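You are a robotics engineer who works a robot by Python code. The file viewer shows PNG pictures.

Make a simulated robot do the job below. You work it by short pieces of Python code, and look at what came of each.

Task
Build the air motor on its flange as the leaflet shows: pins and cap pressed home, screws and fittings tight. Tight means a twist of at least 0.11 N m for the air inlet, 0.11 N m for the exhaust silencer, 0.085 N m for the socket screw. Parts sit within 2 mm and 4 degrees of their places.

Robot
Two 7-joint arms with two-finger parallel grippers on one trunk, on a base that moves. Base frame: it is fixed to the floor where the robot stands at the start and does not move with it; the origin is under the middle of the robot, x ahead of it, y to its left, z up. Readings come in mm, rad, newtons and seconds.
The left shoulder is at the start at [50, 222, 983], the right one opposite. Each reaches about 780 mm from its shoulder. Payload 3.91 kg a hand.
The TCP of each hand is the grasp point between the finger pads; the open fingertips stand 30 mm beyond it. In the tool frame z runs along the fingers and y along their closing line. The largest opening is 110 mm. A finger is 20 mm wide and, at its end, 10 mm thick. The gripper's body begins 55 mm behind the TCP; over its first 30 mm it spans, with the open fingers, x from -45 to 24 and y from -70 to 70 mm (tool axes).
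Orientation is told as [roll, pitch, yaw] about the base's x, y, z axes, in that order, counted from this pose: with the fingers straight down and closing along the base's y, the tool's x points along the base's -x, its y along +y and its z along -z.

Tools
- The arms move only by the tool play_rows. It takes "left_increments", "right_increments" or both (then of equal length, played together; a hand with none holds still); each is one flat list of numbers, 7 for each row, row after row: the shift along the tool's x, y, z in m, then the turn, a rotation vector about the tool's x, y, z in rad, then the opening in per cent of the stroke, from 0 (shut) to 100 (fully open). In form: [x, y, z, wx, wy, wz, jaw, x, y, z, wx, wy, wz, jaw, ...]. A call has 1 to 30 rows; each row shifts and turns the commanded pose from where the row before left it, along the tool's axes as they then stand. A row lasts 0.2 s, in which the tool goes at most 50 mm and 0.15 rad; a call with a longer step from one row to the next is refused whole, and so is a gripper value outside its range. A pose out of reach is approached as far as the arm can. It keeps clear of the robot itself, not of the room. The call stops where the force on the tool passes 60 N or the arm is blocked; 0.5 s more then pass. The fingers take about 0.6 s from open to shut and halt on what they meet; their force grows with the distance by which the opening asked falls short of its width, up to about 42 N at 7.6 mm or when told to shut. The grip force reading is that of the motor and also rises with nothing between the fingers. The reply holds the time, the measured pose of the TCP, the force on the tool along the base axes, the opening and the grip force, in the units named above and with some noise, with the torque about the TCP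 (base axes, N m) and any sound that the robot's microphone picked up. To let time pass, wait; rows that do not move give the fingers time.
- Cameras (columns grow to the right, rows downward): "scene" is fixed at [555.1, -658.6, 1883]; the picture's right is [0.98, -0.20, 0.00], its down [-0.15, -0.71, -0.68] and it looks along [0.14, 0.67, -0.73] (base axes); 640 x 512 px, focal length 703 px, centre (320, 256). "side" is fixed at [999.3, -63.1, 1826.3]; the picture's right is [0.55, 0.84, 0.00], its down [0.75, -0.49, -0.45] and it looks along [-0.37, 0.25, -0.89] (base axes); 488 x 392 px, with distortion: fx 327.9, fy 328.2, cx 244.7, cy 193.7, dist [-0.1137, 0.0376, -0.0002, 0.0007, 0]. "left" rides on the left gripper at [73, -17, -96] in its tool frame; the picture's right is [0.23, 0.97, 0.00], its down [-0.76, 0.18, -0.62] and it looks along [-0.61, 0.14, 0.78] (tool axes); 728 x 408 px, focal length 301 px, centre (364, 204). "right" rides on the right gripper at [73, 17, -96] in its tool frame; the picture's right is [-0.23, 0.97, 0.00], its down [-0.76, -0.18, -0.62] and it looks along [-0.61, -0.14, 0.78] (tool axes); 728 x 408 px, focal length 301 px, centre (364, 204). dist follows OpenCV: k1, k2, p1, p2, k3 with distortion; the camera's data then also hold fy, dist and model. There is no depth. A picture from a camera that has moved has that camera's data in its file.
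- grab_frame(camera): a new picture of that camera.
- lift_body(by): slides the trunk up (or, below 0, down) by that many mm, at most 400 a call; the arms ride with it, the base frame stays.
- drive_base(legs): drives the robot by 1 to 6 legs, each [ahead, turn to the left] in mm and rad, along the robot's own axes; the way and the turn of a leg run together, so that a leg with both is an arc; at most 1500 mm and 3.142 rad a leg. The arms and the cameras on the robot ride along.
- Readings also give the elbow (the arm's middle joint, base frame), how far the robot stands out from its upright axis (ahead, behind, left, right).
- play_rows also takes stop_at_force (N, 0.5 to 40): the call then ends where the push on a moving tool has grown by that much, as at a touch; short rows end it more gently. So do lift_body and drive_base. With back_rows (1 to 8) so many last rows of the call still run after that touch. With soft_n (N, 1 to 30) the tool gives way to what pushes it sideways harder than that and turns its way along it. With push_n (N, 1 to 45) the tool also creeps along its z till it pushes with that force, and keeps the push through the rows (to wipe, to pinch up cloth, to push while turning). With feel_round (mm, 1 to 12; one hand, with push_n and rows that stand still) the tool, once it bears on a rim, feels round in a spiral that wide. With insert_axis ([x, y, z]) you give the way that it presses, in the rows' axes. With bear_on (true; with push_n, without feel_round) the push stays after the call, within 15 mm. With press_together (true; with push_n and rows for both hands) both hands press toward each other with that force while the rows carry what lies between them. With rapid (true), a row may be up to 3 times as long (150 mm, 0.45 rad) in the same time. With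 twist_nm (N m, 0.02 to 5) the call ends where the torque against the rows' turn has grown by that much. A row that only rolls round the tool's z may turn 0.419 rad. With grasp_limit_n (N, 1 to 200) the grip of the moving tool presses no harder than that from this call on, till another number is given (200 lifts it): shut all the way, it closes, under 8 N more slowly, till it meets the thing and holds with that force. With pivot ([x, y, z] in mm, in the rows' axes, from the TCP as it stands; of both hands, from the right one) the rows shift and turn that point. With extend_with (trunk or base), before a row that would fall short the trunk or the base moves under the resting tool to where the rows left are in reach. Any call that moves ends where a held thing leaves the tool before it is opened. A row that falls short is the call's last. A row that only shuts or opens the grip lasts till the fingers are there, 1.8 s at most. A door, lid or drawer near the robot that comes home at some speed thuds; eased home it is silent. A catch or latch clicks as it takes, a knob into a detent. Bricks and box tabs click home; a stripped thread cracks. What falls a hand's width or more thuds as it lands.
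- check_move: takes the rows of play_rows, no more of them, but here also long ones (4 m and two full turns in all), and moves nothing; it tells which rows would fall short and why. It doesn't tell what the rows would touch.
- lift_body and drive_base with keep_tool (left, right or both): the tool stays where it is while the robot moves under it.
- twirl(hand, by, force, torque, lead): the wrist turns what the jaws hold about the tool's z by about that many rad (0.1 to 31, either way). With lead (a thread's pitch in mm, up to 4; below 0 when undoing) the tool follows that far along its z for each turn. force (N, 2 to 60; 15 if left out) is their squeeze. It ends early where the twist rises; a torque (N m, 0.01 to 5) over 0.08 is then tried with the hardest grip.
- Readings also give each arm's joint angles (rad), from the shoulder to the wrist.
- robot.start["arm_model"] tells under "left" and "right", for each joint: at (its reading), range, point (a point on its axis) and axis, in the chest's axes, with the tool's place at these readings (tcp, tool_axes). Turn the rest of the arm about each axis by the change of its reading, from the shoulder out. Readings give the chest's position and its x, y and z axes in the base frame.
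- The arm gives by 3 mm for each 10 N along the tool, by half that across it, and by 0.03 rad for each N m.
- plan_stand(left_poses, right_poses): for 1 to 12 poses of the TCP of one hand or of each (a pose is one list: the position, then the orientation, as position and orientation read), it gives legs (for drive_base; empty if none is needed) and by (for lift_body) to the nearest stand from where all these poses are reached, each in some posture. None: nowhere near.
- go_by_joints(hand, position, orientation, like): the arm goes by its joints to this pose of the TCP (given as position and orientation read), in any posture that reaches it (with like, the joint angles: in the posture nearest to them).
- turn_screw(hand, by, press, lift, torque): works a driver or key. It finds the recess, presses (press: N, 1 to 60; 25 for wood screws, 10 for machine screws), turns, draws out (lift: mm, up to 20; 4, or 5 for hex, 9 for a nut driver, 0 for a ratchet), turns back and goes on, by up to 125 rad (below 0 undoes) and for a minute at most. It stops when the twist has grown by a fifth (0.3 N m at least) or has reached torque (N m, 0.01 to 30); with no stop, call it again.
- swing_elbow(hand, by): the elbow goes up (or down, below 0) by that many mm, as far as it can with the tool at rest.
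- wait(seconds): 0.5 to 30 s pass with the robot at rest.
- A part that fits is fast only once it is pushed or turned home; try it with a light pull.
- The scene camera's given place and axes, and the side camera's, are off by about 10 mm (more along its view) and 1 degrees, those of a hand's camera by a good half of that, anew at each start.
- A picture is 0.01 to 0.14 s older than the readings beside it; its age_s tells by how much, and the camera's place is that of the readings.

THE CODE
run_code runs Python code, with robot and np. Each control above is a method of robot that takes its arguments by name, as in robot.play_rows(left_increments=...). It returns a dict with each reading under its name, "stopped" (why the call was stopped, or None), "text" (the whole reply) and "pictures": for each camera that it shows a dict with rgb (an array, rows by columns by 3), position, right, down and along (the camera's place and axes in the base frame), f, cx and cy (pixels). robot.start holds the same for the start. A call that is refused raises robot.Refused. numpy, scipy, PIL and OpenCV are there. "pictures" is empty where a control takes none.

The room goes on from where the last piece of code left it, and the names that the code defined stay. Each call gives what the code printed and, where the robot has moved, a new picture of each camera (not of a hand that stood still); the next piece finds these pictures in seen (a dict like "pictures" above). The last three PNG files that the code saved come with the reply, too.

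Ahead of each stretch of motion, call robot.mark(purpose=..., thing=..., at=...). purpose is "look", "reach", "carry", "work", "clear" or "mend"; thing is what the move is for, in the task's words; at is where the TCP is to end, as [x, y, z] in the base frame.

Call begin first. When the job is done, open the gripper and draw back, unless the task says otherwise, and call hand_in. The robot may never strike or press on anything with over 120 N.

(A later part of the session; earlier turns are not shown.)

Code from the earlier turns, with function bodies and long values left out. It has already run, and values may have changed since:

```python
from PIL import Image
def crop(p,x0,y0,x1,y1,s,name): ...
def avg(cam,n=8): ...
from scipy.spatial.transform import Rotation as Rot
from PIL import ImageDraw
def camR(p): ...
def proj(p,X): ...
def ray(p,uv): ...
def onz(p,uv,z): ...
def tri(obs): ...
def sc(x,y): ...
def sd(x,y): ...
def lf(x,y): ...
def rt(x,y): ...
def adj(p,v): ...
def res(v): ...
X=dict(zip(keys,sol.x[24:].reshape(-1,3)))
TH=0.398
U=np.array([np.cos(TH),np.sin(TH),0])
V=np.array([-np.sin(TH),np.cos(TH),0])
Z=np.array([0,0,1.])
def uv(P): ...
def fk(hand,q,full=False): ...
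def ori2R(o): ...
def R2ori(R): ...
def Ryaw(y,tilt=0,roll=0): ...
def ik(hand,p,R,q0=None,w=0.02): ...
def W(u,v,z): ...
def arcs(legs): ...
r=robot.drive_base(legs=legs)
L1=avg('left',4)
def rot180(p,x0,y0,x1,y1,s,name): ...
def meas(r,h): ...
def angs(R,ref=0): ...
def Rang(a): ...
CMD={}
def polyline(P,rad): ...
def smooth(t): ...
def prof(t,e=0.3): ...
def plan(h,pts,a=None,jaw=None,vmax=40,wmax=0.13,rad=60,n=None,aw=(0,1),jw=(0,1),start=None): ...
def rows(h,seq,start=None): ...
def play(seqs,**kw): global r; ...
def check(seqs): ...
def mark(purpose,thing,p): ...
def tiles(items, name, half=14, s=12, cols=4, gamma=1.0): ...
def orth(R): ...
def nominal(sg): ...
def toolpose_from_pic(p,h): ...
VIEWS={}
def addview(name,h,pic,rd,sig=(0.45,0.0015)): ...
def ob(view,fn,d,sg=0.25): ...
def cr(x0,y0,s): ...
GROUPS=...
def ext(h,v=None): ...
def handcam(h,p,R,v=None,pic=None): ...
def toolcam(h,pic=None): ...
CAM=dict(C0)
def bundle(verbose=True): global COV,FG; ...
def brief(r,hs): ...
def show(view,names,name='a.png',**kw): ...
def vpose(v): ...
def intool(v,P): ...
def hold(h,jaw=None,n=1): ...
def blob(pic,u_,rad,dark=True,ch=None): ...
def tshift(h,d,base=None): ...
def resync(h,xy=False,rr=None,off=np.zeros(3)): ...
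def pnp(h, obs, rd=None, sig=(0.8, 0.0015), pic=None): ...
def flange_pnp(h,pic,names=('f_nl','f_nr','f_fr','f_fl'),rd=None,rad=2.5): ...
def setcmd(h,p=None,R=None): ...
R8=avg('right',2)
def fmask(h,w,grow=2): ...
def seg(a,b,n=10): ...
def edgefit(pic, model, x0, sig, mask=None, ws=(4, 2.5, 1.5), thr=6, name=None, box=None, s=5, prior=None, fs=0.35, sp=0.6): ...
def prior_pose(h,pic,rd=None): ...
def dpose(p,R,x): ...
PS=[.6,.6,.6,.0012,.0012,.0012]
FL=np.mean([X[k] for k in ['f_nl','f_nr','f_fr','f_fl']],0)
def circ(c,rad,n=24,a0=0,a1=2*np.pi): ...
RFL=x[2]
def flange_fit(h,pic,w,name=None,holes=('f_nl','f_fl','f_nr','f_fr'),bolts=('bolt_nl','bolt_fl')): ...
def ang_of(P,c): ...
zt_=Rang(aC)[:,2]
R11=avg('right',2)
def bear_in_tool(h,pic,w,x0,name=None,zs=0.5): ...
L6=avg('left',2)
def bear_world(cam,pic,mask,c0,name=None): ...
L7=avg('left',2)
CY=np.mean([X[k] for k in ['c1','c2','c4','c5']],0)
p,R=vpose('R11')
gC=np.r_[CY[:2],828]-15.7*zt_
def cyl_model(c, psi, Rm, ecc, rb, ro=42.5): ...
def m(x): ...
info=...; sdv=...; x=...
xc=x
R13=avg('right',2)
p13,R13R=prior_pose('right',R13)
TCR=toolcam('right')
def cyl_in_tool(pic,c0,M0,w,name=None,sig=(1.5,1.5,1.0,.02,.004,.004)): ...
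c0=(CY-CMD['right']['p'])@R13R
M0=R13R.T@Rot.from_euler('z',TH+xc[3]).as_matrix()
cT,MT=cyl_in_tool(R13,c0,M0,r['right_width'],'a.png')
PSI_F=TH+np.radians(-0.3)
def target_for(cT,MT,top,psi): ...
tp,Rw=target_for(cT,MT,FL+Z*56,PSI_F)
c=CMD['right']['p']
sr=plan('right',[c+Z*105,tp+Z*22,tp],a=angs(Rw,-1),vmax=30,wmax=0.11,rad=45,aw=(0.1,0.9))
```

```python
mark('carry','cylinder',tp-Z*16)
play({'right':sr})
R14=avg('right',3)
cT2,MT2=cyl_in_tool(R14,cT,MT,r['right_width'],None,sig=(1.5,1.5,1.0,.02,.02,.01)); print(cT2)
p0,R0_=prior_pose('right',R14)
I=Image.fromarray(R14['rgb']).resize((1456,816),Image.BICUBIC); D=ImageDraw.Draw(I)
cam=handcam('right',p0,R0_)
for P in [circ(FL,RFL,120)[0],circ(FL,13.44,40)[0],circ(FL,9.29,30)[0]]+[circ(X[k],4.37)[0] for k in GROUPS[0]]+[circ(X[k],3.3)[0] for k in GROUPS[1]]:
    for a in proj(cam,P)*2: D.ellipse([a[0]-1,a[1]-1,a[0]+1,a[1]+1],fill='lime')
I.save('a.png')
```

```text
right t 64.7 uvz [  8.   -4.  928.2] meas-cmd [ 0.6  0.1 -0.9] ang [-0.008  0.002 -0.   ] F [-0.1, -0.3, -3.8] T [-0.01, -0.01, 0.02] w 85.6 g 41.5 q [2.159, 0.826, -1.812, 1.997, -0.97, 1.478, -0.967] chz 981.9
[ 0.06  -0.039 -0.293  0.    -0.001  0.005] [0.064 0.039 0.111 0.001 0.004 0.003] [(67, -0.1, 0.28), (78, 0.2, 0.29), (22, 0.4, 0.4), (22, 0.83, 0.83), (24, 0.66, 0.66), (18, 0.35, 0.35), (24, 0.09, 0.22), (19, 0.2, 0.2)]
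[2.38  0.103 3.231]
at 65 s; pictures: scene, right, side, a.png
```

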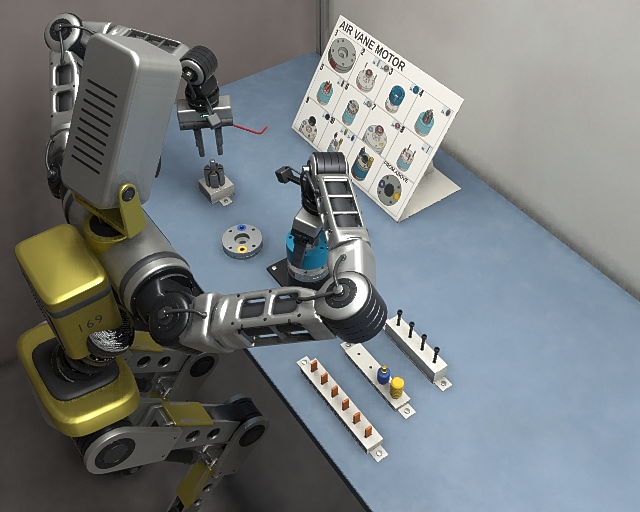

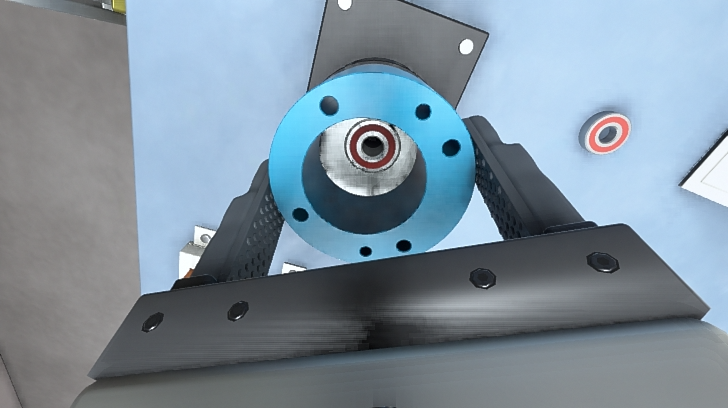

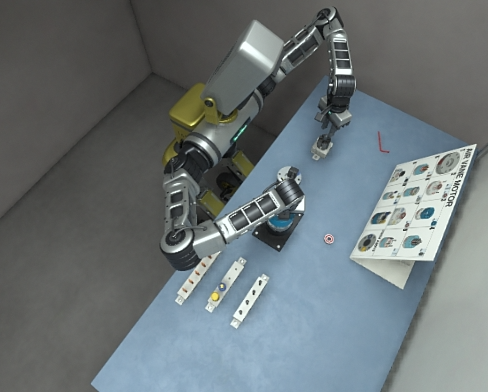

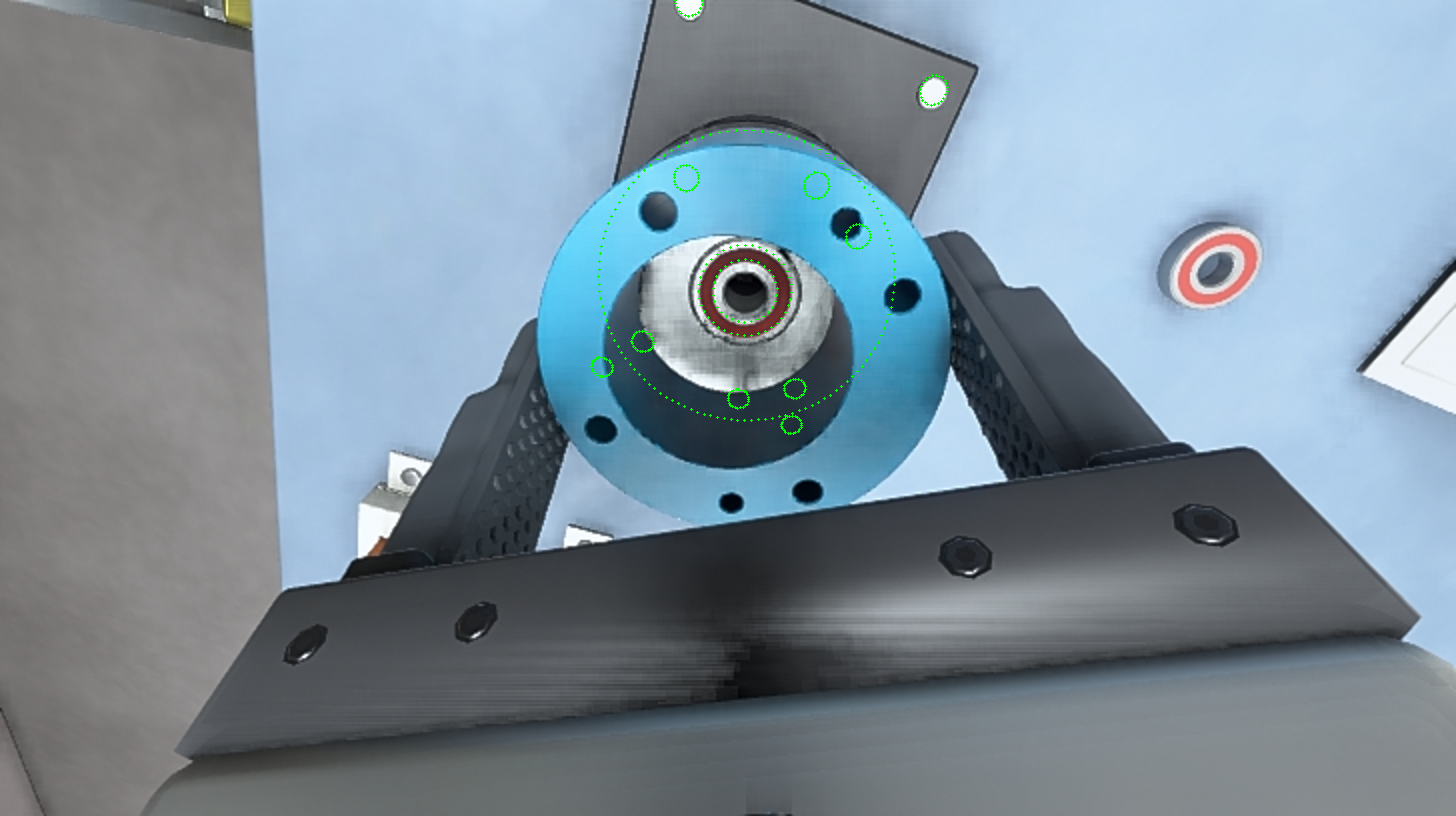

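```python
def cyl_model(c,psi,Rm,ecc,rb,ro=42.5,rs=3.5,rp=2.9):
    def cc(q,rad,n=24):
        t=np.linspace(0,2*np.pi,n,endpoint=False); P=np.r_[q,0]+rad*np.c_[np.cos(t),np.sin(t),0*t]; T=np.c_[-np.sin(t),np.cos(t),0*t]
        M=Rm@Rot.from_euler('z',psi).as_matrix(); return c+P@M.T,T@M.T
    o=[cc([0,0],ro,120),cc(ecc,rb,80)]
    for a,rad in ((45,rs),(135,rs),(225,rs),(315,rs),(75,rp),(-75,rp)): o.append(cc(35*np.array([np.cos(np.radians(a)),np.sin(np.radians(a))]),rad))
    return o
def m(x): return TCR,cyl_model(cT+x[:3],x[3],MT@Rot.from_rotvec([x[4],x[5],0]).as_matrix(),[-3,0],x[6],x[7],x[8],x[9])
for pic in (R13,R14):
    x,sdv,info=edgefit(pic,m,[0,0,0,0,0,0,26.1,42.7,3.5,2.9],[1.5,1.5,1,.02,.004,.004,.3,.3,.3,.3],fmask('right',85.6),ws=(3,2,1.5)); print(x,info)
cT2=cT+x[:3]; MT2=MT@Rot.from_rotvec([x[4],x[5],0]).as_matrix()@Rot.from_euler('z',x[3]).as_matrix()
def m(y): return handcam('right',*dpose(p0,R0_,y)),[circ(FL,13.44,50),circ(FL,9.29,40)]+[circ(X[k],4.37) for k in ('bolt_nl','bolt_fl')]+[circ(X['b1'],13.44,40),circ(X['b1'],9.29,30)]
y,sdv,info=edgefit(R14,m,[0]*6,PS,fmask('right',85.6,1),name='a.png'); print(y,sdv,info)
p,R=dpose(p0,R0_,y)
top=p+R@cT2; Mw=R@MT2; bot=top-Mw[:,2]*40
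print('bottom centre - flange',uv(bot)-uv(FL),'axis',Mw[:,2],'psi err',np.arctan2(Mw[1,0],Mw[0,0])-PSI_F)
for a,k in((75,'f_pl'),(-75,'f_pr')): print(k,uv(bot+Mw@(35*np.array([np.cos(np.radians(a)),np.sin(np.radians(a)),0])))-uv(X[k]))
```

```text
[-0.057  0.002  0.058 -0.    -0.    -0.001 26.15  42.722  3.475  2.872] [(69, 0.01, 0.11), (76, -0.04, 0.35), (20, -0.06, 0.39), (24, 0.14, 0.2), (24, -0.16, 0.42), (18, -0.06, 0.1), (24, 0.0, 0.15), (20, -0.1, 0.19)]
[ 0.012 -0.01  -0.16  -0.003 -0.004  0.001 26.18  42.643  3.552  2.889] [(67, 0.03, 0.22), (78, -0.01, 0.2), (20, -0.2, 0.25), (24, 0.11, 0.29), (24, 0.1, 0.12), (17, -0.0, 0.2), (24, -0.06, 0.31), (19, -0.0, 0.09)]
[-0.673  0.683  0.81   0.    -0.001  0.   ] [0.081 0.114 0.203 0.001 0.001 0.001] [(50, -0.1, 0.11), (40, 0.19, 0.19), (12, -0.16, 0.16), (24, 0.11, 0.2), (40, -0.09, 0.1), (30, 0.01, 0.09)]
bottom centre - flange [ 0.083  1.326 15.715] axis [-0.003  0.004  1.   ] psi err -0.010346955084467091
f_pl [ 0.564  1.559 15.688]
f_pr [-0.229  1.216 16.06 ]
at 65 s; pictures: a.png
```

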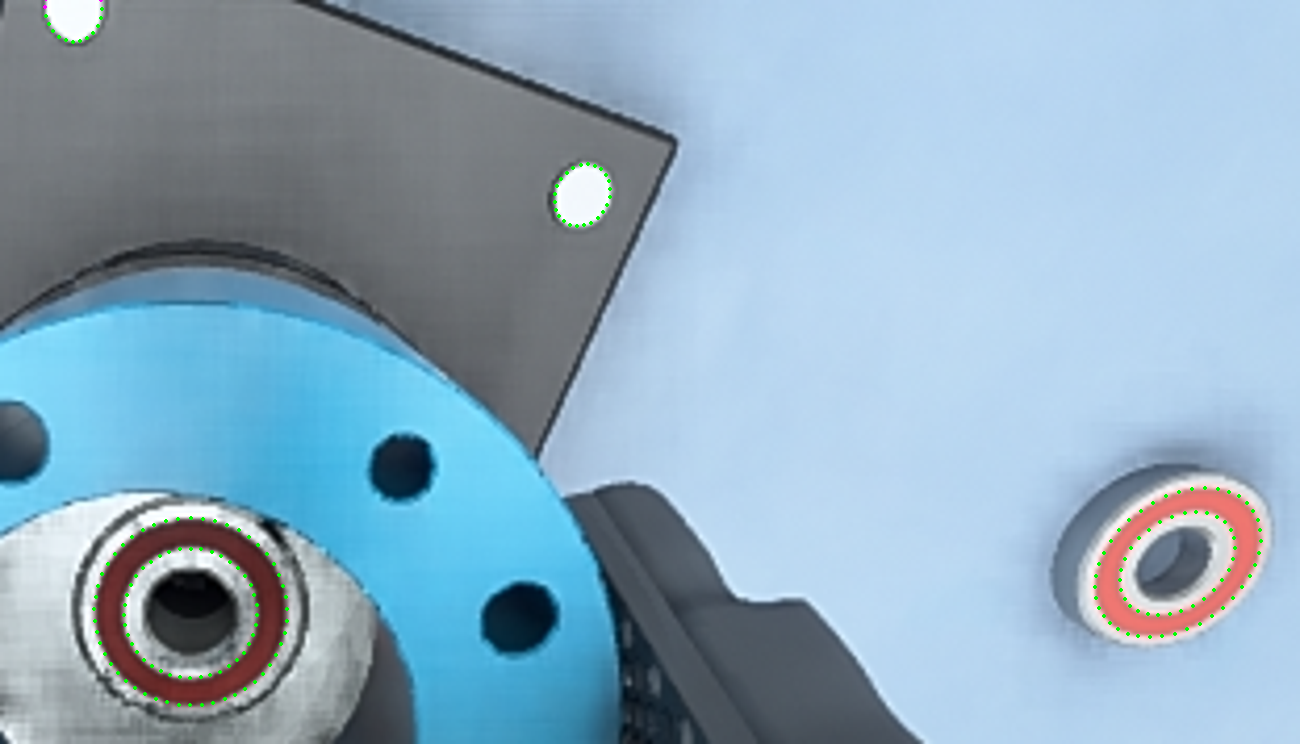

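```python
p0=CMD['right']['p']-U*0.15-V*1.35-Z*3
seq=plan('right',[p0],a=CMD['right']['a']+[0.010,0,0],n=2); seq+=[seq[-1]]
seq+=plan('right',[p0-Z*15.5],n=6,start=seq[-1])
play({'right':seq},stop_at_force=8)
R15=avg('right',2)
def pose_cyl(pic,name=None):
    p0,R0_=prior_pose('right',pic)
    def m(y): return handcam('right',*dpose(p0,R0_,y)),[circ(FL,13.44,50),circ(FL,9.29,40)]+[circ(X[k],4.37) for k in ('bolt_nl','bolt_fl')]+[circ(X['b1'],13.44,40),circ(X['b1'],9.29,30)]
    y,sdv,info=edgefit(pic,m,[0]*6,PS,fmask('right',85.6,1),name=name); print(y,info)
    p,R=dpose(p0,R0_,y)
    def m(x): return TCR,cyl_model(cT+x[:3],x[3],MT@Rot.from_rotvec([x[4],x[5],0]).as_matrix(),[-3,0],26.16,42.68,3.5,2.88)
    x,sdv,info=edgefit(pic,m,np.zeros(6),[1.5,1.5,1,.02,.01,.01],fmask('right',85.6),ws=(3,2,1.5)); print(x,info)
    cT2=cT+x[:3]; MT2=MT@Rot.from_rotvec([x[4],x[5],0]).as_matrix()@Rot.from_euler('z',x[3]).as_matrix()
    top=p+R@cT2; Mw=R@MT2; bot=top-Mw[:,2]*40
    print('top',uv(top),'bottom centre - flange',uv(bot)-uv(FL),'axis',Mw[:,2],'psi err',np.arctan2(Mw[1,0],Mw[0,0])-PSI_F)
    return p,R,top
p,R,top=pose_cyl(R15)
```

```text
right t 67.2 uvz [  7.7  -5.1 912.6] meas-cmd [0.3 0.3 2. ] ang [0.001 0.002 0.002] F [-1.4, 1.2, -2.9] T [0.0, -0.03, -0.02] w 85.6 g 41.9 q [2.124, 0.836, -1.82, 2.016, -1.004, 1.456, -0.983] chz 981.8
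>> stopped in row 9 (right hand): the force on the tool changed by as much as was asked; the commanded pose now lies on the row's line, as far along as the tool got {'stopped in row 9 (right hand)': "the force on the tool changed by as much as was asked; the commanded pose now lies on the row's line, as far along as the tool got"}
[-0.249  0.647  0.265  0.    -0.001 -0.001] [(50, -0.19, 0.19), (40, 0.15, 0.15), (5, -0.2, 0.2), (24, 0.1, 0.15), (40, -0.09, 0.09), (30, 0.1, 0.1)]
[ 0.035 -0.085 -0.226 -0.    -0.     0.001] [(67, -0.01, 0.2), (80, 0.09, 0.29), (21, 0.02, 0.39), (24, 0.54, 0.84), (24, 0.15, 0.2), (17, 0.0, 0.21), (24, 0.16, 0.45), (19, 0.01, 0.1)]
top [  6.152  -1.44  910.279] bottom centre - flange [ 0.133 -0.091  0.126] axis [-0.002  0.001  1.   ] psi err 0.010196382403404258
at 67 s; pictures: scene, right, side
```

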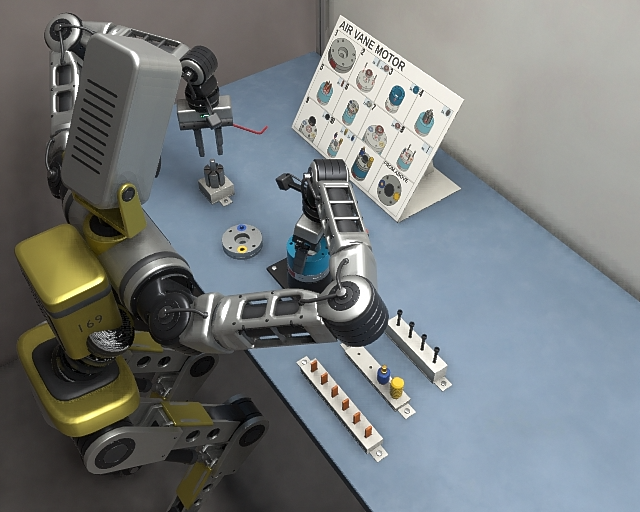

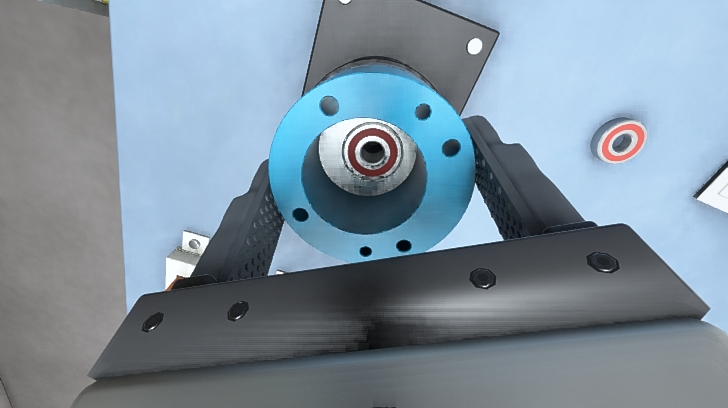

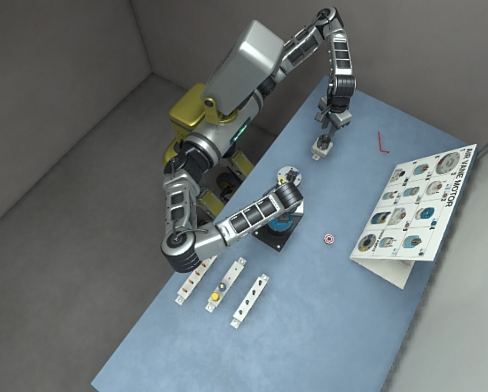

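```python
CMD['right']['p']=CMD['right']['p']+Z*2.5
f7=cr(240,20,5)
ob('L7',None,dict(rot_top=f7(614,590)),0.3); ob('L7',None,dict(rot_bolt=(348.3,20.8)),0.3)
ks=bundle(False); print(uv(X['rot_top']),uv(X['rot_bolt']),VIEWS['L7']['d'],vpose('L7')[0]-CMD['left']['p'])
def rotor_model(c,psi,Ro,ri,hw,Rm=np.eye(3)):
    o=[]; M=Rm@Rot.from_euler('z',psi).as_matrix()
    for k in range(6):
        a=k*np.pi/3; e=M@[np.cos(a),np.sin(a),0]; n=M@[-np.sin(a),np.cos(a),0]
        for sg in(-1,1): o.append(seg(c+e*ri+n*sg*hw,c+e*(Ro-.3)+n*sg*hw,10))
        o.append(seg(c+e*ri-n*hw,c+e*ri+n*hw,4))
    t=np.concatenate([k*np.pi/3+np.linspace(0.16,np.pi/3-0.16,12) for k in range(6)])
    o.append((c+Ro*np.c_[np.cos(t),np.sin(t),0*t]@M.T,np.c_[-np.sin(t),np.cos(t),0*t]@M.T))
    return o
L7g=dict(L7); L7g['rgb']=(255*(L7['fl']/255)**0.6).astype(np.uint8)
def m(x):
    t=X['rot_top']+np.r_[x[0],x[1],0]
    return CAM['L7'],rotor_model(t-Z*x[2],TH+x[3],x[4],x[5],x[6])+[circ(t,x[7])]
x,sdv,info=edgefit(L7g,m,[0,0,20,np.radians(30),22.5,8.5,2.3,5],[.3,.3,3,.1,1,1,.5,.5],fmask('left',28),name='a.png',ws=(5,3,2,1.5),thr=3); print(x,sdv,info,np.degrees(x[3]))
xr=x
crop(R8,60,70,270,290,5,'b.png')
rot180(L1,250,175,320,240,14,'c.png')
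```

```text
[-11.98  348.569 894.518] [-12.952 306.966 804.55 ] [ 0.34   0.062 -0.013  0.    -0.     0.   ] [-0.776 -1.131 -1.54 ]
[-0.419 -0.487 24.435  0.524 22.083  8.504  2.41   4.622] [0.053 0.108 0.292 0.004 0.069 0.12  0.055 0.088] [(9, -0.12, 0.18), (8, -0.57, 0.65), (3, 0.33, 1.23), (7, -0.6, 0.6), (9, 0.5, 0.5), (4, -0.56, 0.75), (10, 0.41, 0.41), (10, -0.19, 0.24), (4, -0.12, 0.12), (10, -0.39, 0.39), (10, 0.06, 0.11), (4, 0.16, 0.3), (8, 0.15, 0.3), (10, -0.5, 0.65), (4, 0.05, 0.6), (10, 0.64, 0.64), (10, 0.58, 0.65), (3, -0.09, 0.39), (65, 0.01, 0.21), (23, -0.08, 0.2)] 29.998091266219596
at 67 s; pictures: a.png, b.png, c.png
```

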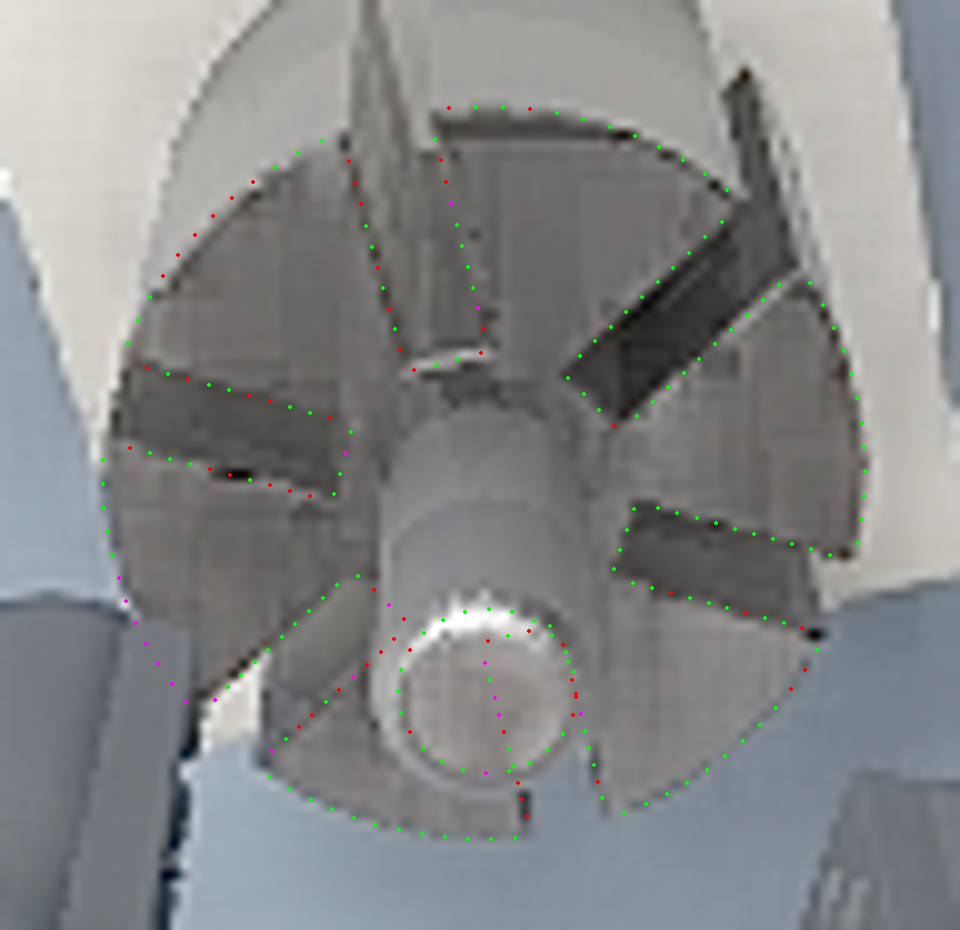

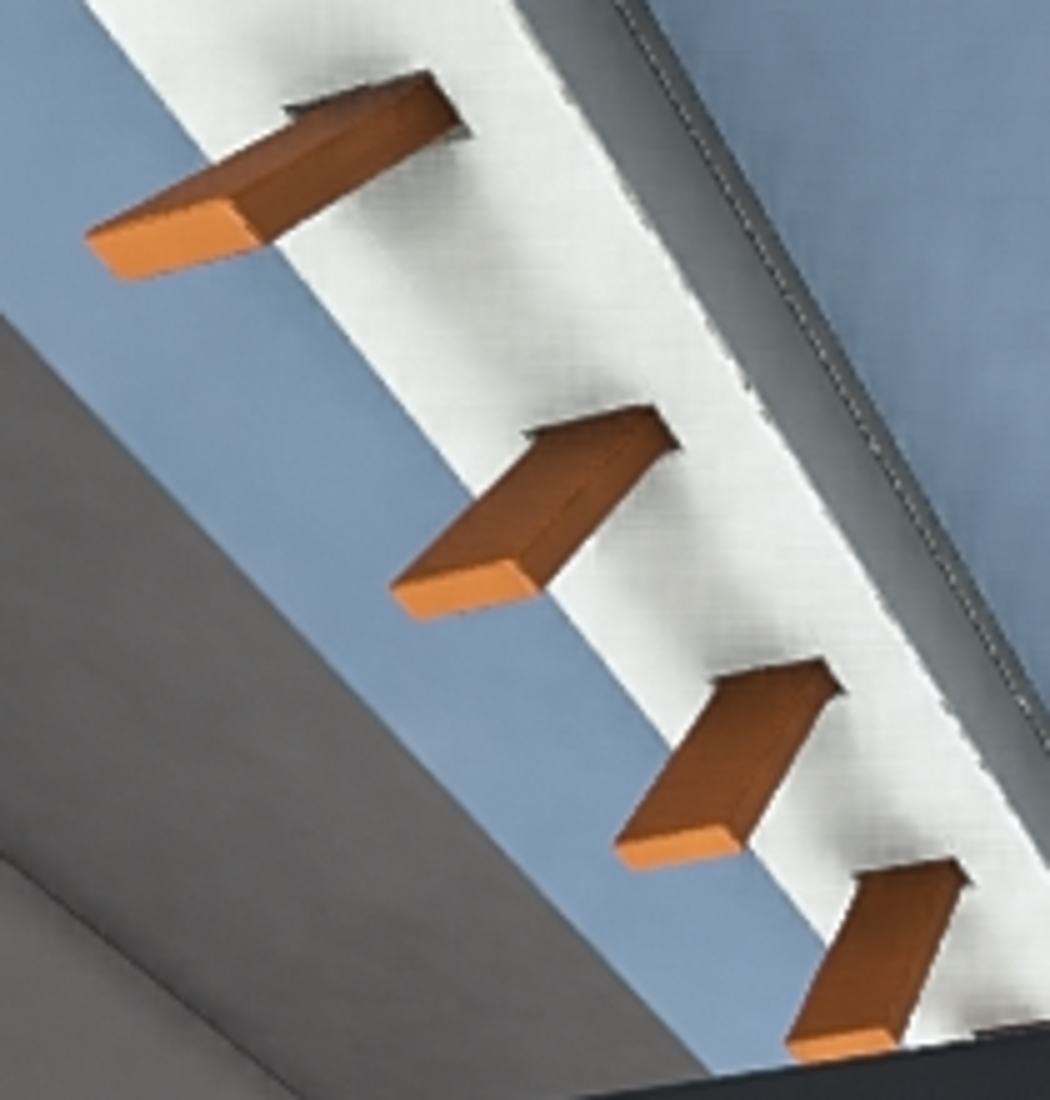

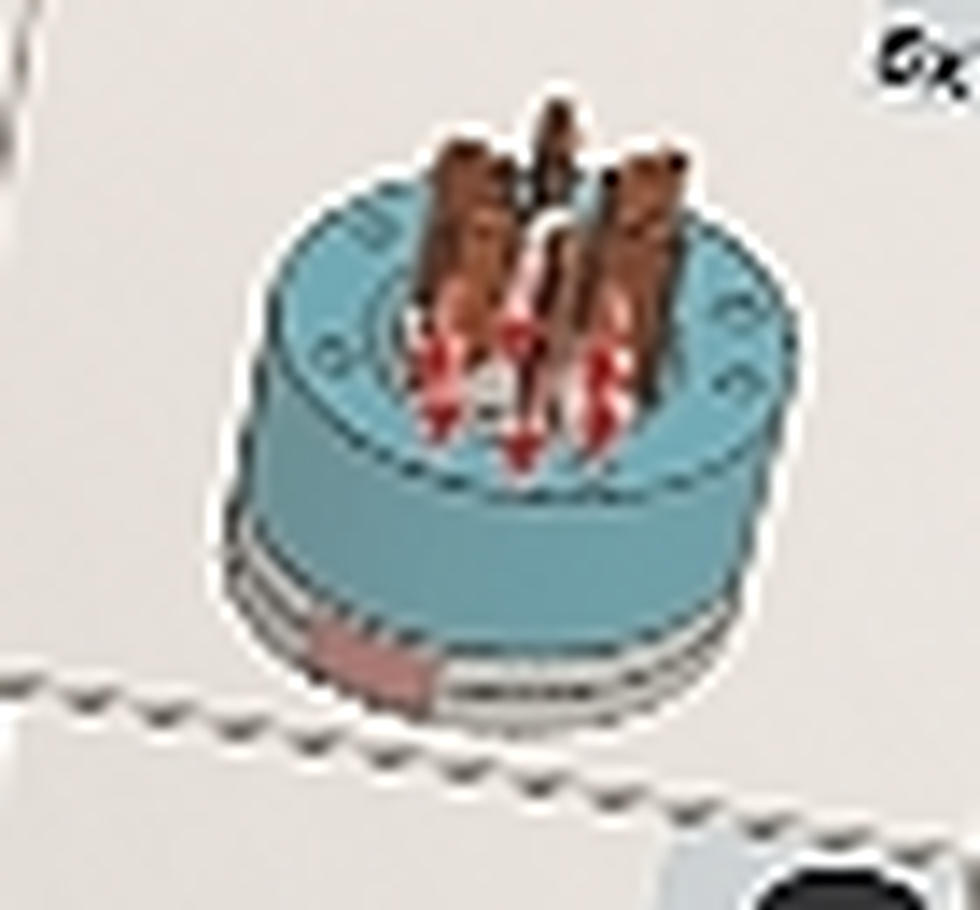

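```python
mark('clear','cylinder',CMD['right']['p']+Z*45)
play({'right':hold('right',94)})
R16=avg('right',2); p,R,top=pose_cyl(R16); CT=top.copy()
CMD['right']['p']=p.copy()
c=CMD['right']['p']; tp=X['v1']+U*3.5+Z*48
sr=plan('right',[c+Z*65,tp+Z*75,tp],a=[-np.pi,0,0],jaw=13,vmax=40,wmax=0.145,rad=45,aw=(0.12,1),jw=(0.3,0.8))
check({'right':sr})
```

```text
right t 67.6 uvz [  7.8  -5.  913.1] meas-cmd [ 0.5  0.5 -0. ] ang [0.001 0.002 0.002] F [0.2, -0.3, -0.3] T [0.01, -0.06, -0.01] w 103.6 g 0.1 q [2.124, 0.836, -1.82, 2.016, -1.004, 1.456, -0.983] chz 982.0
>> None {'left_mean force': [0.23, 0.0, -0.16], 'right_mean force': [-0.08, -0.17, -0.76]}
[-0.215  0.712  0.4    0.    -0.    -0.001] [(50, -0.12, 0.15), (40, 0.11, 0.11), (5, -0.09, 0.1), (24, 0.15, 0.2), (40, -0.09, 0.09), (30, 0.09, 0.1)]
[-0.026 -0.219  0.068 -0.003  0.004  0.007] [(69, 0.01, 0.2), (79, -0.0, 0.28), (21, 0.29, 0.48), (24, 0.51, 0.61), (24, 0.5, 0.61), (18, 0.3, 0.3), (24, 0.75, 0.79), (21, 0.21, 0.21)]
top [  6.229  -1.363 910.557] bottom centre - flange [0.004 0.171 0.404] axis [ 0.005 -0.001  1.   ] psi err 0.007534564220466
20 rows: every row is in reach
at 68 s; pictures: scene, right, side
```

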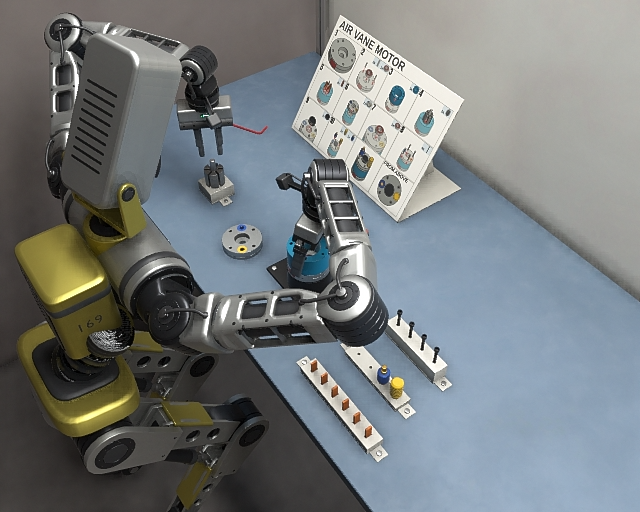

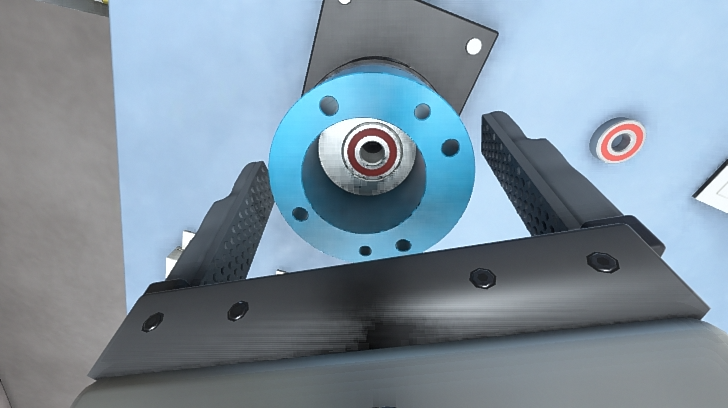

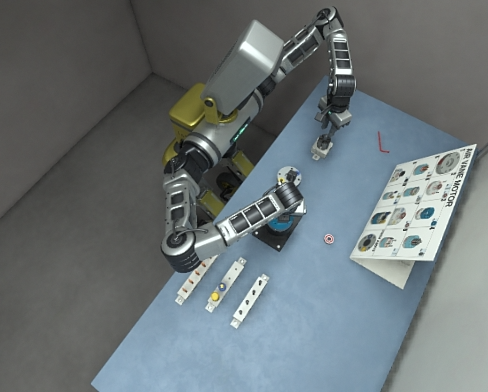

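```python
assert robot.check_move(right_increments=rows('right',sr))['text'].startswith('every row')
mark('reach','vane',X['v1']+U*3.5+Z*23)
play({'right':sr})
R17=avg('right',3); print(addview('R17','right',R17,r,(0.6,0.0012)))
CAM['R17']=handcam('right',VIEWS['R17']['p'],VIEWS['R17']['R'],pic=R17)
RT=X['rot_top']+np.r_[xr[0],xr[1],0]*0.5
CMD['left']['p']=vpose('L7')[0].copy()
g=RT+Z*13
mark('reach','rotor',g)
play({'left':plan('left',[g+Z*18,g],jaw=20,vmax=18)})
L8=avg('left',3); r8=r
crop(L8,240,40,500,250,5,'a.png')
crop(R17,130,0,650,260,3,'b.png')
```

```text
right t 72.0 uvz [-112.3 -190.   889. ] meas-cmd [-1.2  1.  -1.2] ang [0.001 0.001 0.002] F [-0.3, 0.5, -0.7] T [-0.01, -0.01, -0.02] w 14.3 g 0.1 q [2.395, 1.669, -1.88, 2.457, -1.208, 1.946, 0.88] chz 979.4
(array([-0.11, -0.14, -0.15]), array([-0.001,  0.   , -0.002]))
left t 73.2 uvz [-13.9 347.2 907.9] meas-cmd [-1.6 -1.2  0.4] ang [-0.001  0.001  0.005] F [0.3, -0.4, -0.9] T [-0.03, 0.01, -0.02] w 22.2 g 0.1 q [2.456, 0.925, -2.161, 2.169, -1.066, 1.445, -0.993] chz 983.4
at 73 s; pictures: scene, right, left, side, a.png, b.png
```

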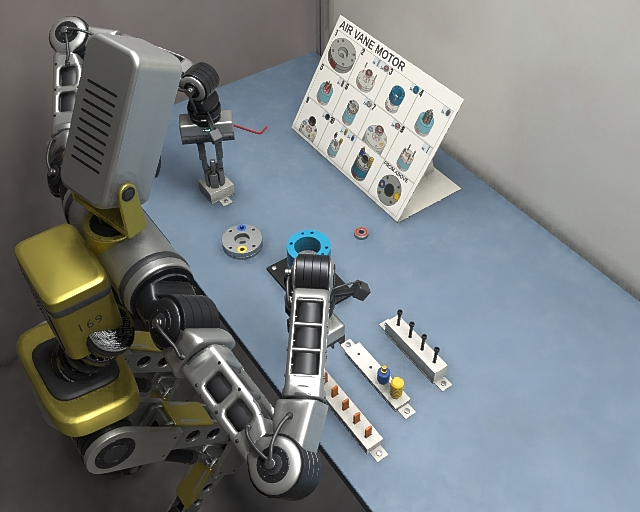

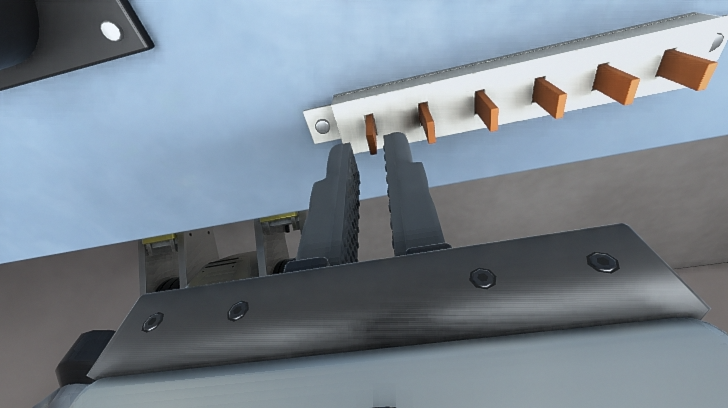

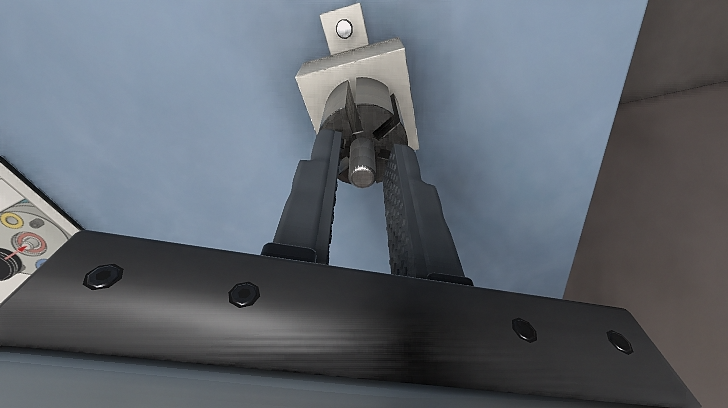

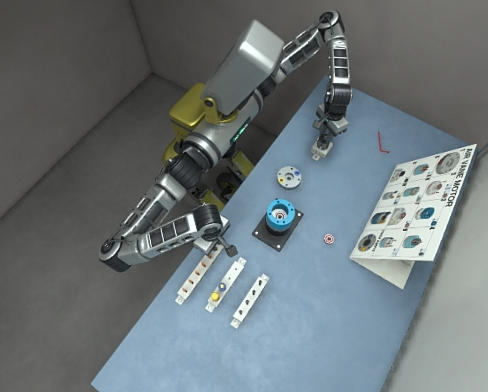

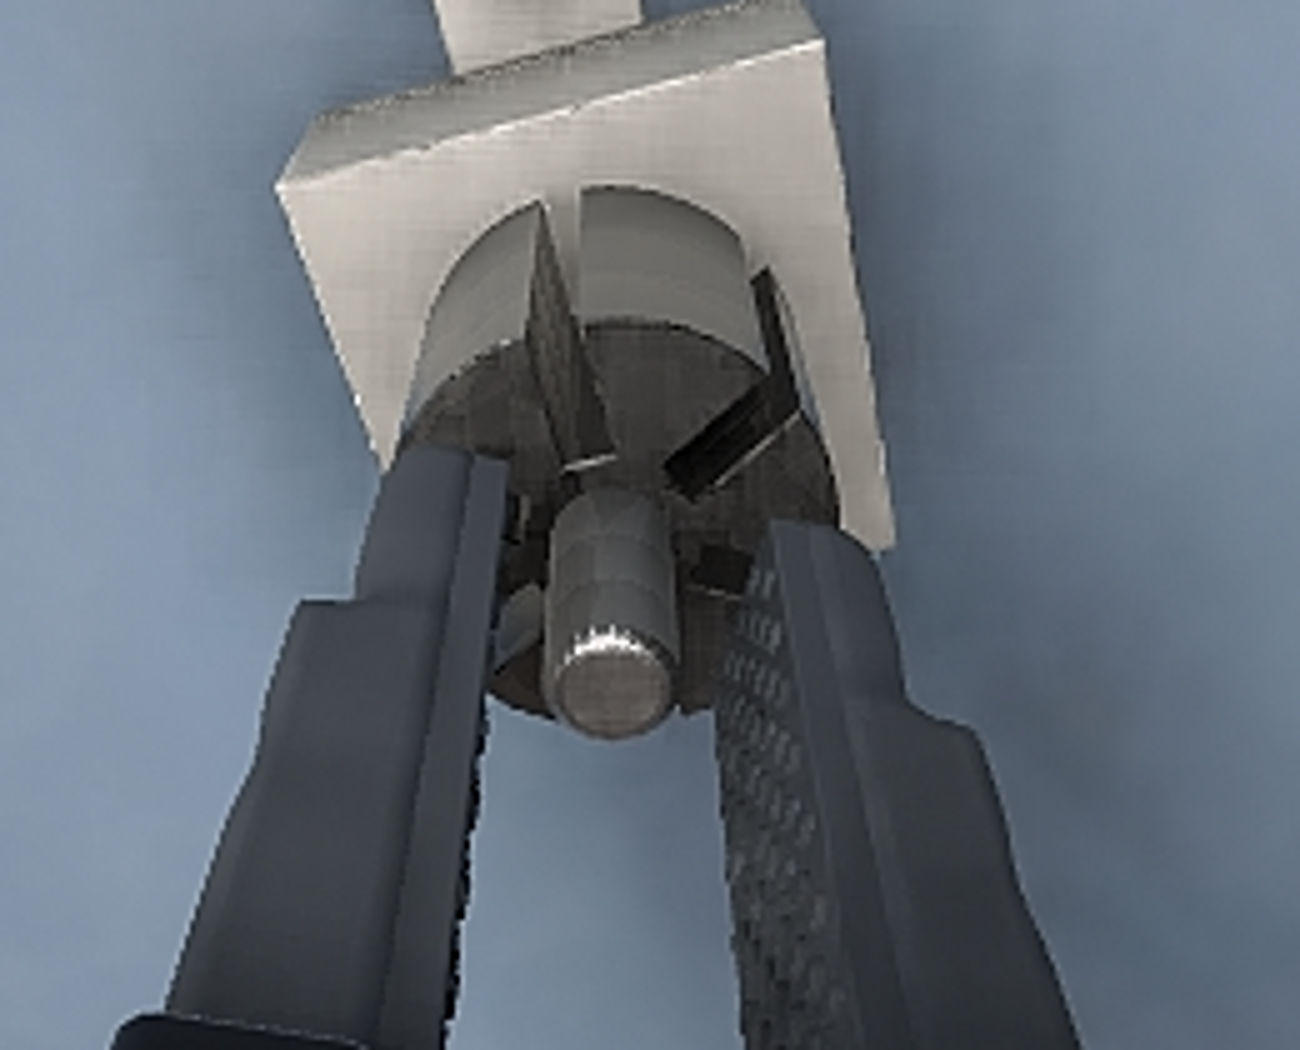

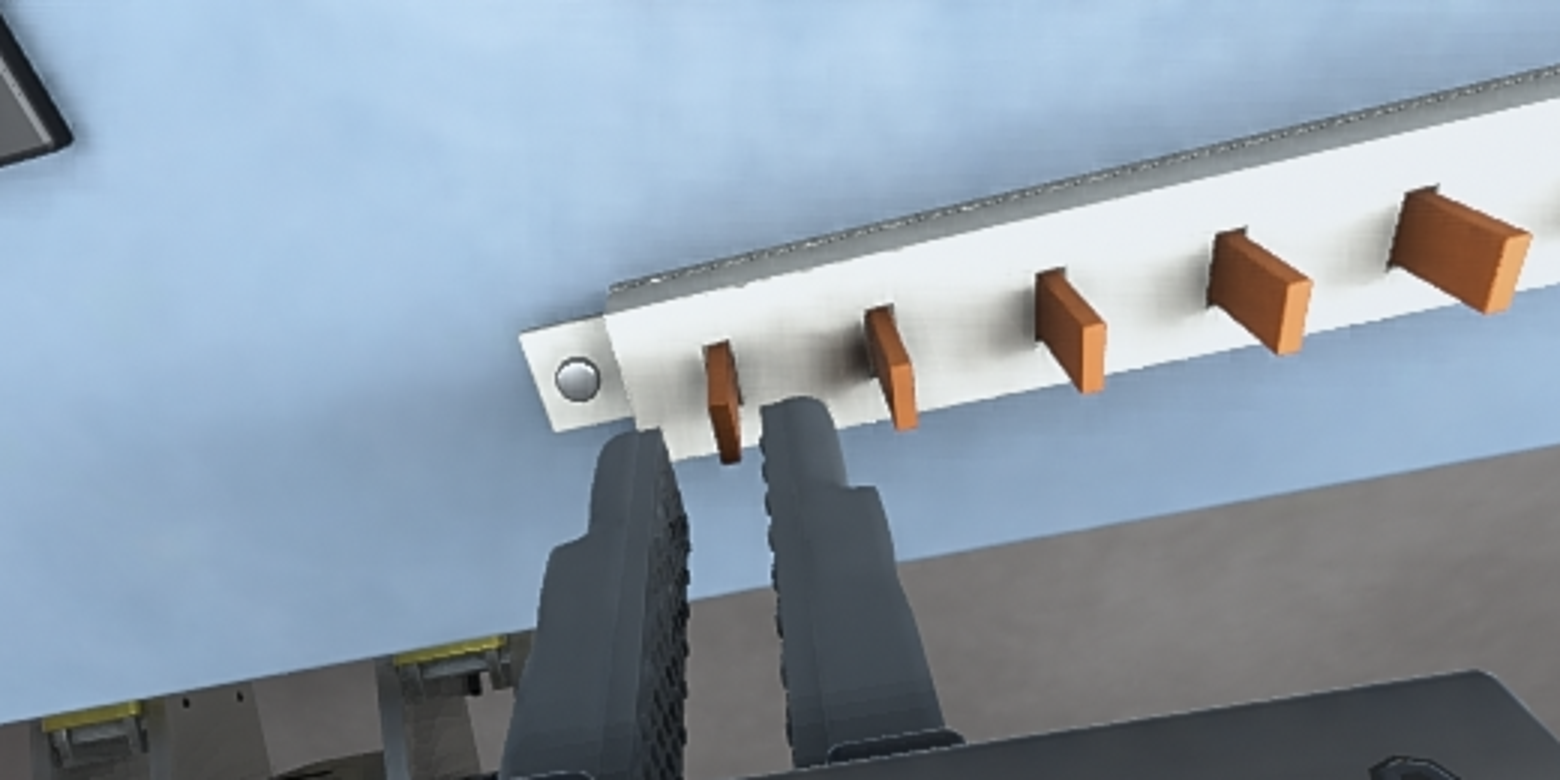

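```python
r=r8
addview('L8','left',L8,r8,(0.6,0.0012)); CAM['L8']=handcam('left',VIEWS['L8']['p'],VIEWS['L8']['R'],pic=L8)
f8=cr(240,40,5)
ob('L8',None,dict(rot_top=f8(612,684),rot_bolt=(344.3,29.3),rh_a=f8(275,187),rh_b=f8(826,40),rh_c=f8(895,547)),0.3)
ob('L7',None,dict(rh_a=f7(330,204),rh_b=f7(796,74),rh_c=f7(866,524)),0.3)
GROUPS.append(['rh_a','rh_b','rh_c'])
ks=bundle(False); print([ (k,uv(X[k]).round(1)) for k in('rot_top','rh_a','rh_b','rh_c')],intool('L8',X['rot_top']))
TCL=toolcam('left')
def gam(p,g=0.6):
    q=dict(p); q['rgb']=(255*(p['fl']/255)**g).astype(np.uint8); return q
def rotor_full(t,M,psi,hs,Ro,ri,hw,rt_,hb):
    z=M[:,2]; c=t-z*hs
    o=rotor_model(c,psi,Ro,ri,hw,M)
    a=np.linspace(0,2*np.pi,30,endpoint=False); o.append((t+rt_*np.c_[np.cos(a),np.sin(a),0*a]@M.T,np.c_[-np.sin(a),np.cos(a),0*a]@M.T))
    a=psi+np.concatenate([np.radians(k)+np.linspace(0.16,np.pi/3-0.16,14) for k in (180,240)])
    o.append((c-z*hb+Ro*np.c_[np.cos(a),np.sin(a),0*a]@M.T,np.c_[-np.sin(a),np.cos(a),0*a]@M.T))
    return o
p8,R8_=vpose('L8'); t0=intool('L8',X['rot_top']); MR0=R8_.T@Rot.from_euler('z',TH).as_matrix()
def m(x): return TCL,rotor_full(t0+x[:3],MR0,x[3],*x[4:])
x,sdv,info=edgefit(gam(L8),m,[0,0,0,np.radians(30),24.5,22.4,8.5,2.4,4.8,40],[.5,.5,.5,.05,2,.5,.5,.3,.3,1],fmask('left',22.2),name='a.png',ws=(4,2.5,1.5),thr=3); print(x,sdv,info,np.degrees(x[3]),t0+x[:3])
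xr8=x
```

```text
[('rot_top', array([-12.5, 348.1, 895.2])), ('rh_a', array([ 16.1, 317.4, 834.8])), ('rh_b', array([-42.7, 317.6, 834.8])), ('rh_c', array([-42.3, 376.1, 834.8]))] [ 0.075 -0.692 12.559]
[-0.62   0.398 -0.413  0.525 26.594 22.258  8.85   2.363  4.883 38.981] [0.275 0.079 0.407 0.004 0.261 0.107 0.124 0.052 0.083 0.394] [(2, 0.45, 0.45), (7, 0.21, 0.5), (3, 0.25, 0.25), (4, -0.25, 0.36), (6, 0.84, 0.84), (2, 0.87, 0.87), (3, -0.11, 0.11), (3, -0.06, 0.06), (4, -0.59, 0.59), (10, -0.12, 0.12), (10, 0.02, 0.11), (4, -0.81, 0.81), (10, 0.19, 0.23), (10, -0.83, 0.83), (4, 0.18, 0.23), 0, 0, (3, 0.88, 1.08), (38, 0.05, 0.22), (26, 0.03, 0.28), (28, -0.07, 0.08)] 30.09392694784614 [-0.545 -0.294 12.146]
at 73 s; pictures: a.png
```

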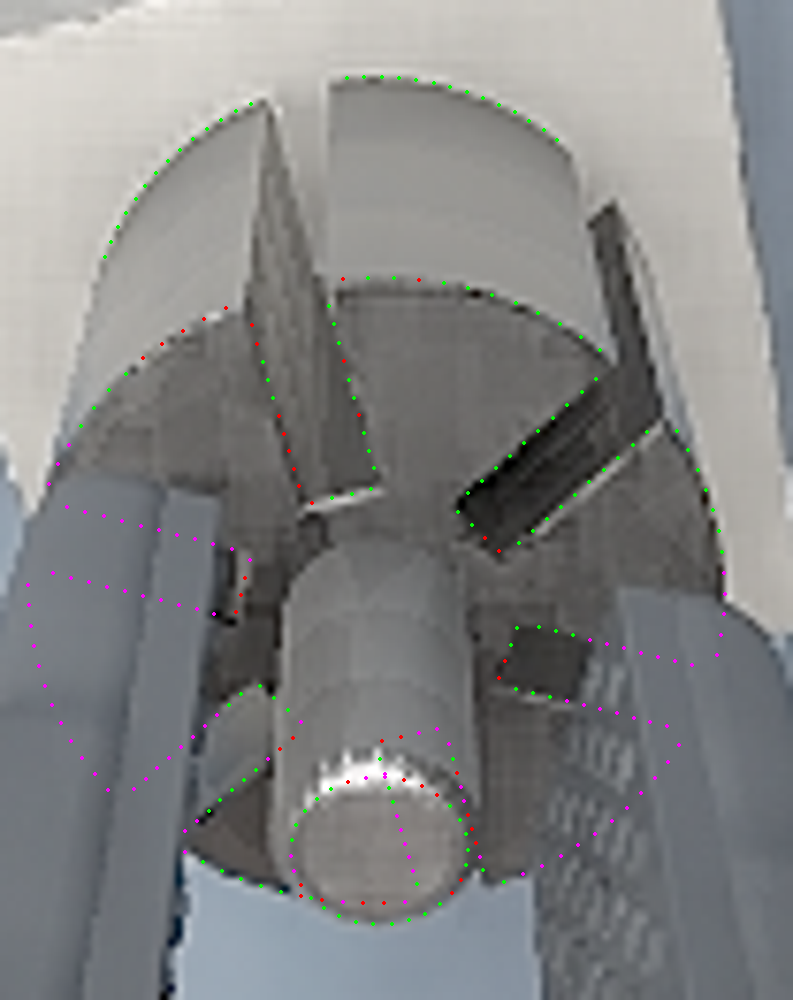

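```python
play({'left':hold('left',0)})
L9=avg('left',3); r9=r
CMD['left']['p']=0.5*(CMD['left']['p']+p8)
tp=np.r_[FL[:2],993]
c=CMD['left']['p']
sl=plan('left',[c+Z*130,tp+Z*45,tp],vmax=32,rad=35)
check({'left':sl})
print([round(uv(s['p'])[1])for s in sl],[round(s['p'][2]) for s in sl])
mark('carry','rotor',np.r_[FL[:2],948])
play({'left':sl})
L10=avg('left',3)
crop(gam(L10,0.7),240,20,500,230,5,'a.png')
tiles([(gam(L9),(362,130),'L9'),(gam(L10),(362,130),'L10')],'b.png',half=65,s=5,cols=2)
```

```text
left t 73.7 uvz [-13.6 347.2 908. ] meas-cmd [-1.3 -1.3  0.5] ang [-0.001  0.001  0.005] F [1.6, 0.2, 0.7] T [0.02, 0.02, -0.01] w 11.0 g 42.6 q [2.456, 0.923, -2.161, 2.168, -1.066, 1.443, -0.993] chz 983.4
>> None {'left_mean force': [0.87, 0.08, 0.08], 'right_mean force': [0.22, 0.31, 0.24]}
23 rows: every row is in reach
[348, 348, 348, 348, 348, 348, 346, 324, 293, 262, 231, 200, 169, 138, 107, 76, 47, 22, 5, -1, -1, -1, -1] [910, 917, 928, 944, 964, 989, 1018, 1037, 1038, 1038, 1038, 1038, 1038, 1038, 1038, 1038, 1038, 1037, 1028, 1013, 1002, 995, 993]
left t 78.8 uvz [  6.9  -2.4 994.1] meas-cmd [ 0.9 -1.   1.1] ang [ 0.002 -0.001  0.003] F [0.2, -0.2, -6.1] T [-0.01, -0.01, 0.02] w 11.0 g 42.3 q [2.384, -0.262, -1.88, 1.14, -0.639, 1.513, -0.81] chz 983.4
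at 79 s; pictures: scene, left, side, a.png, b.png
```

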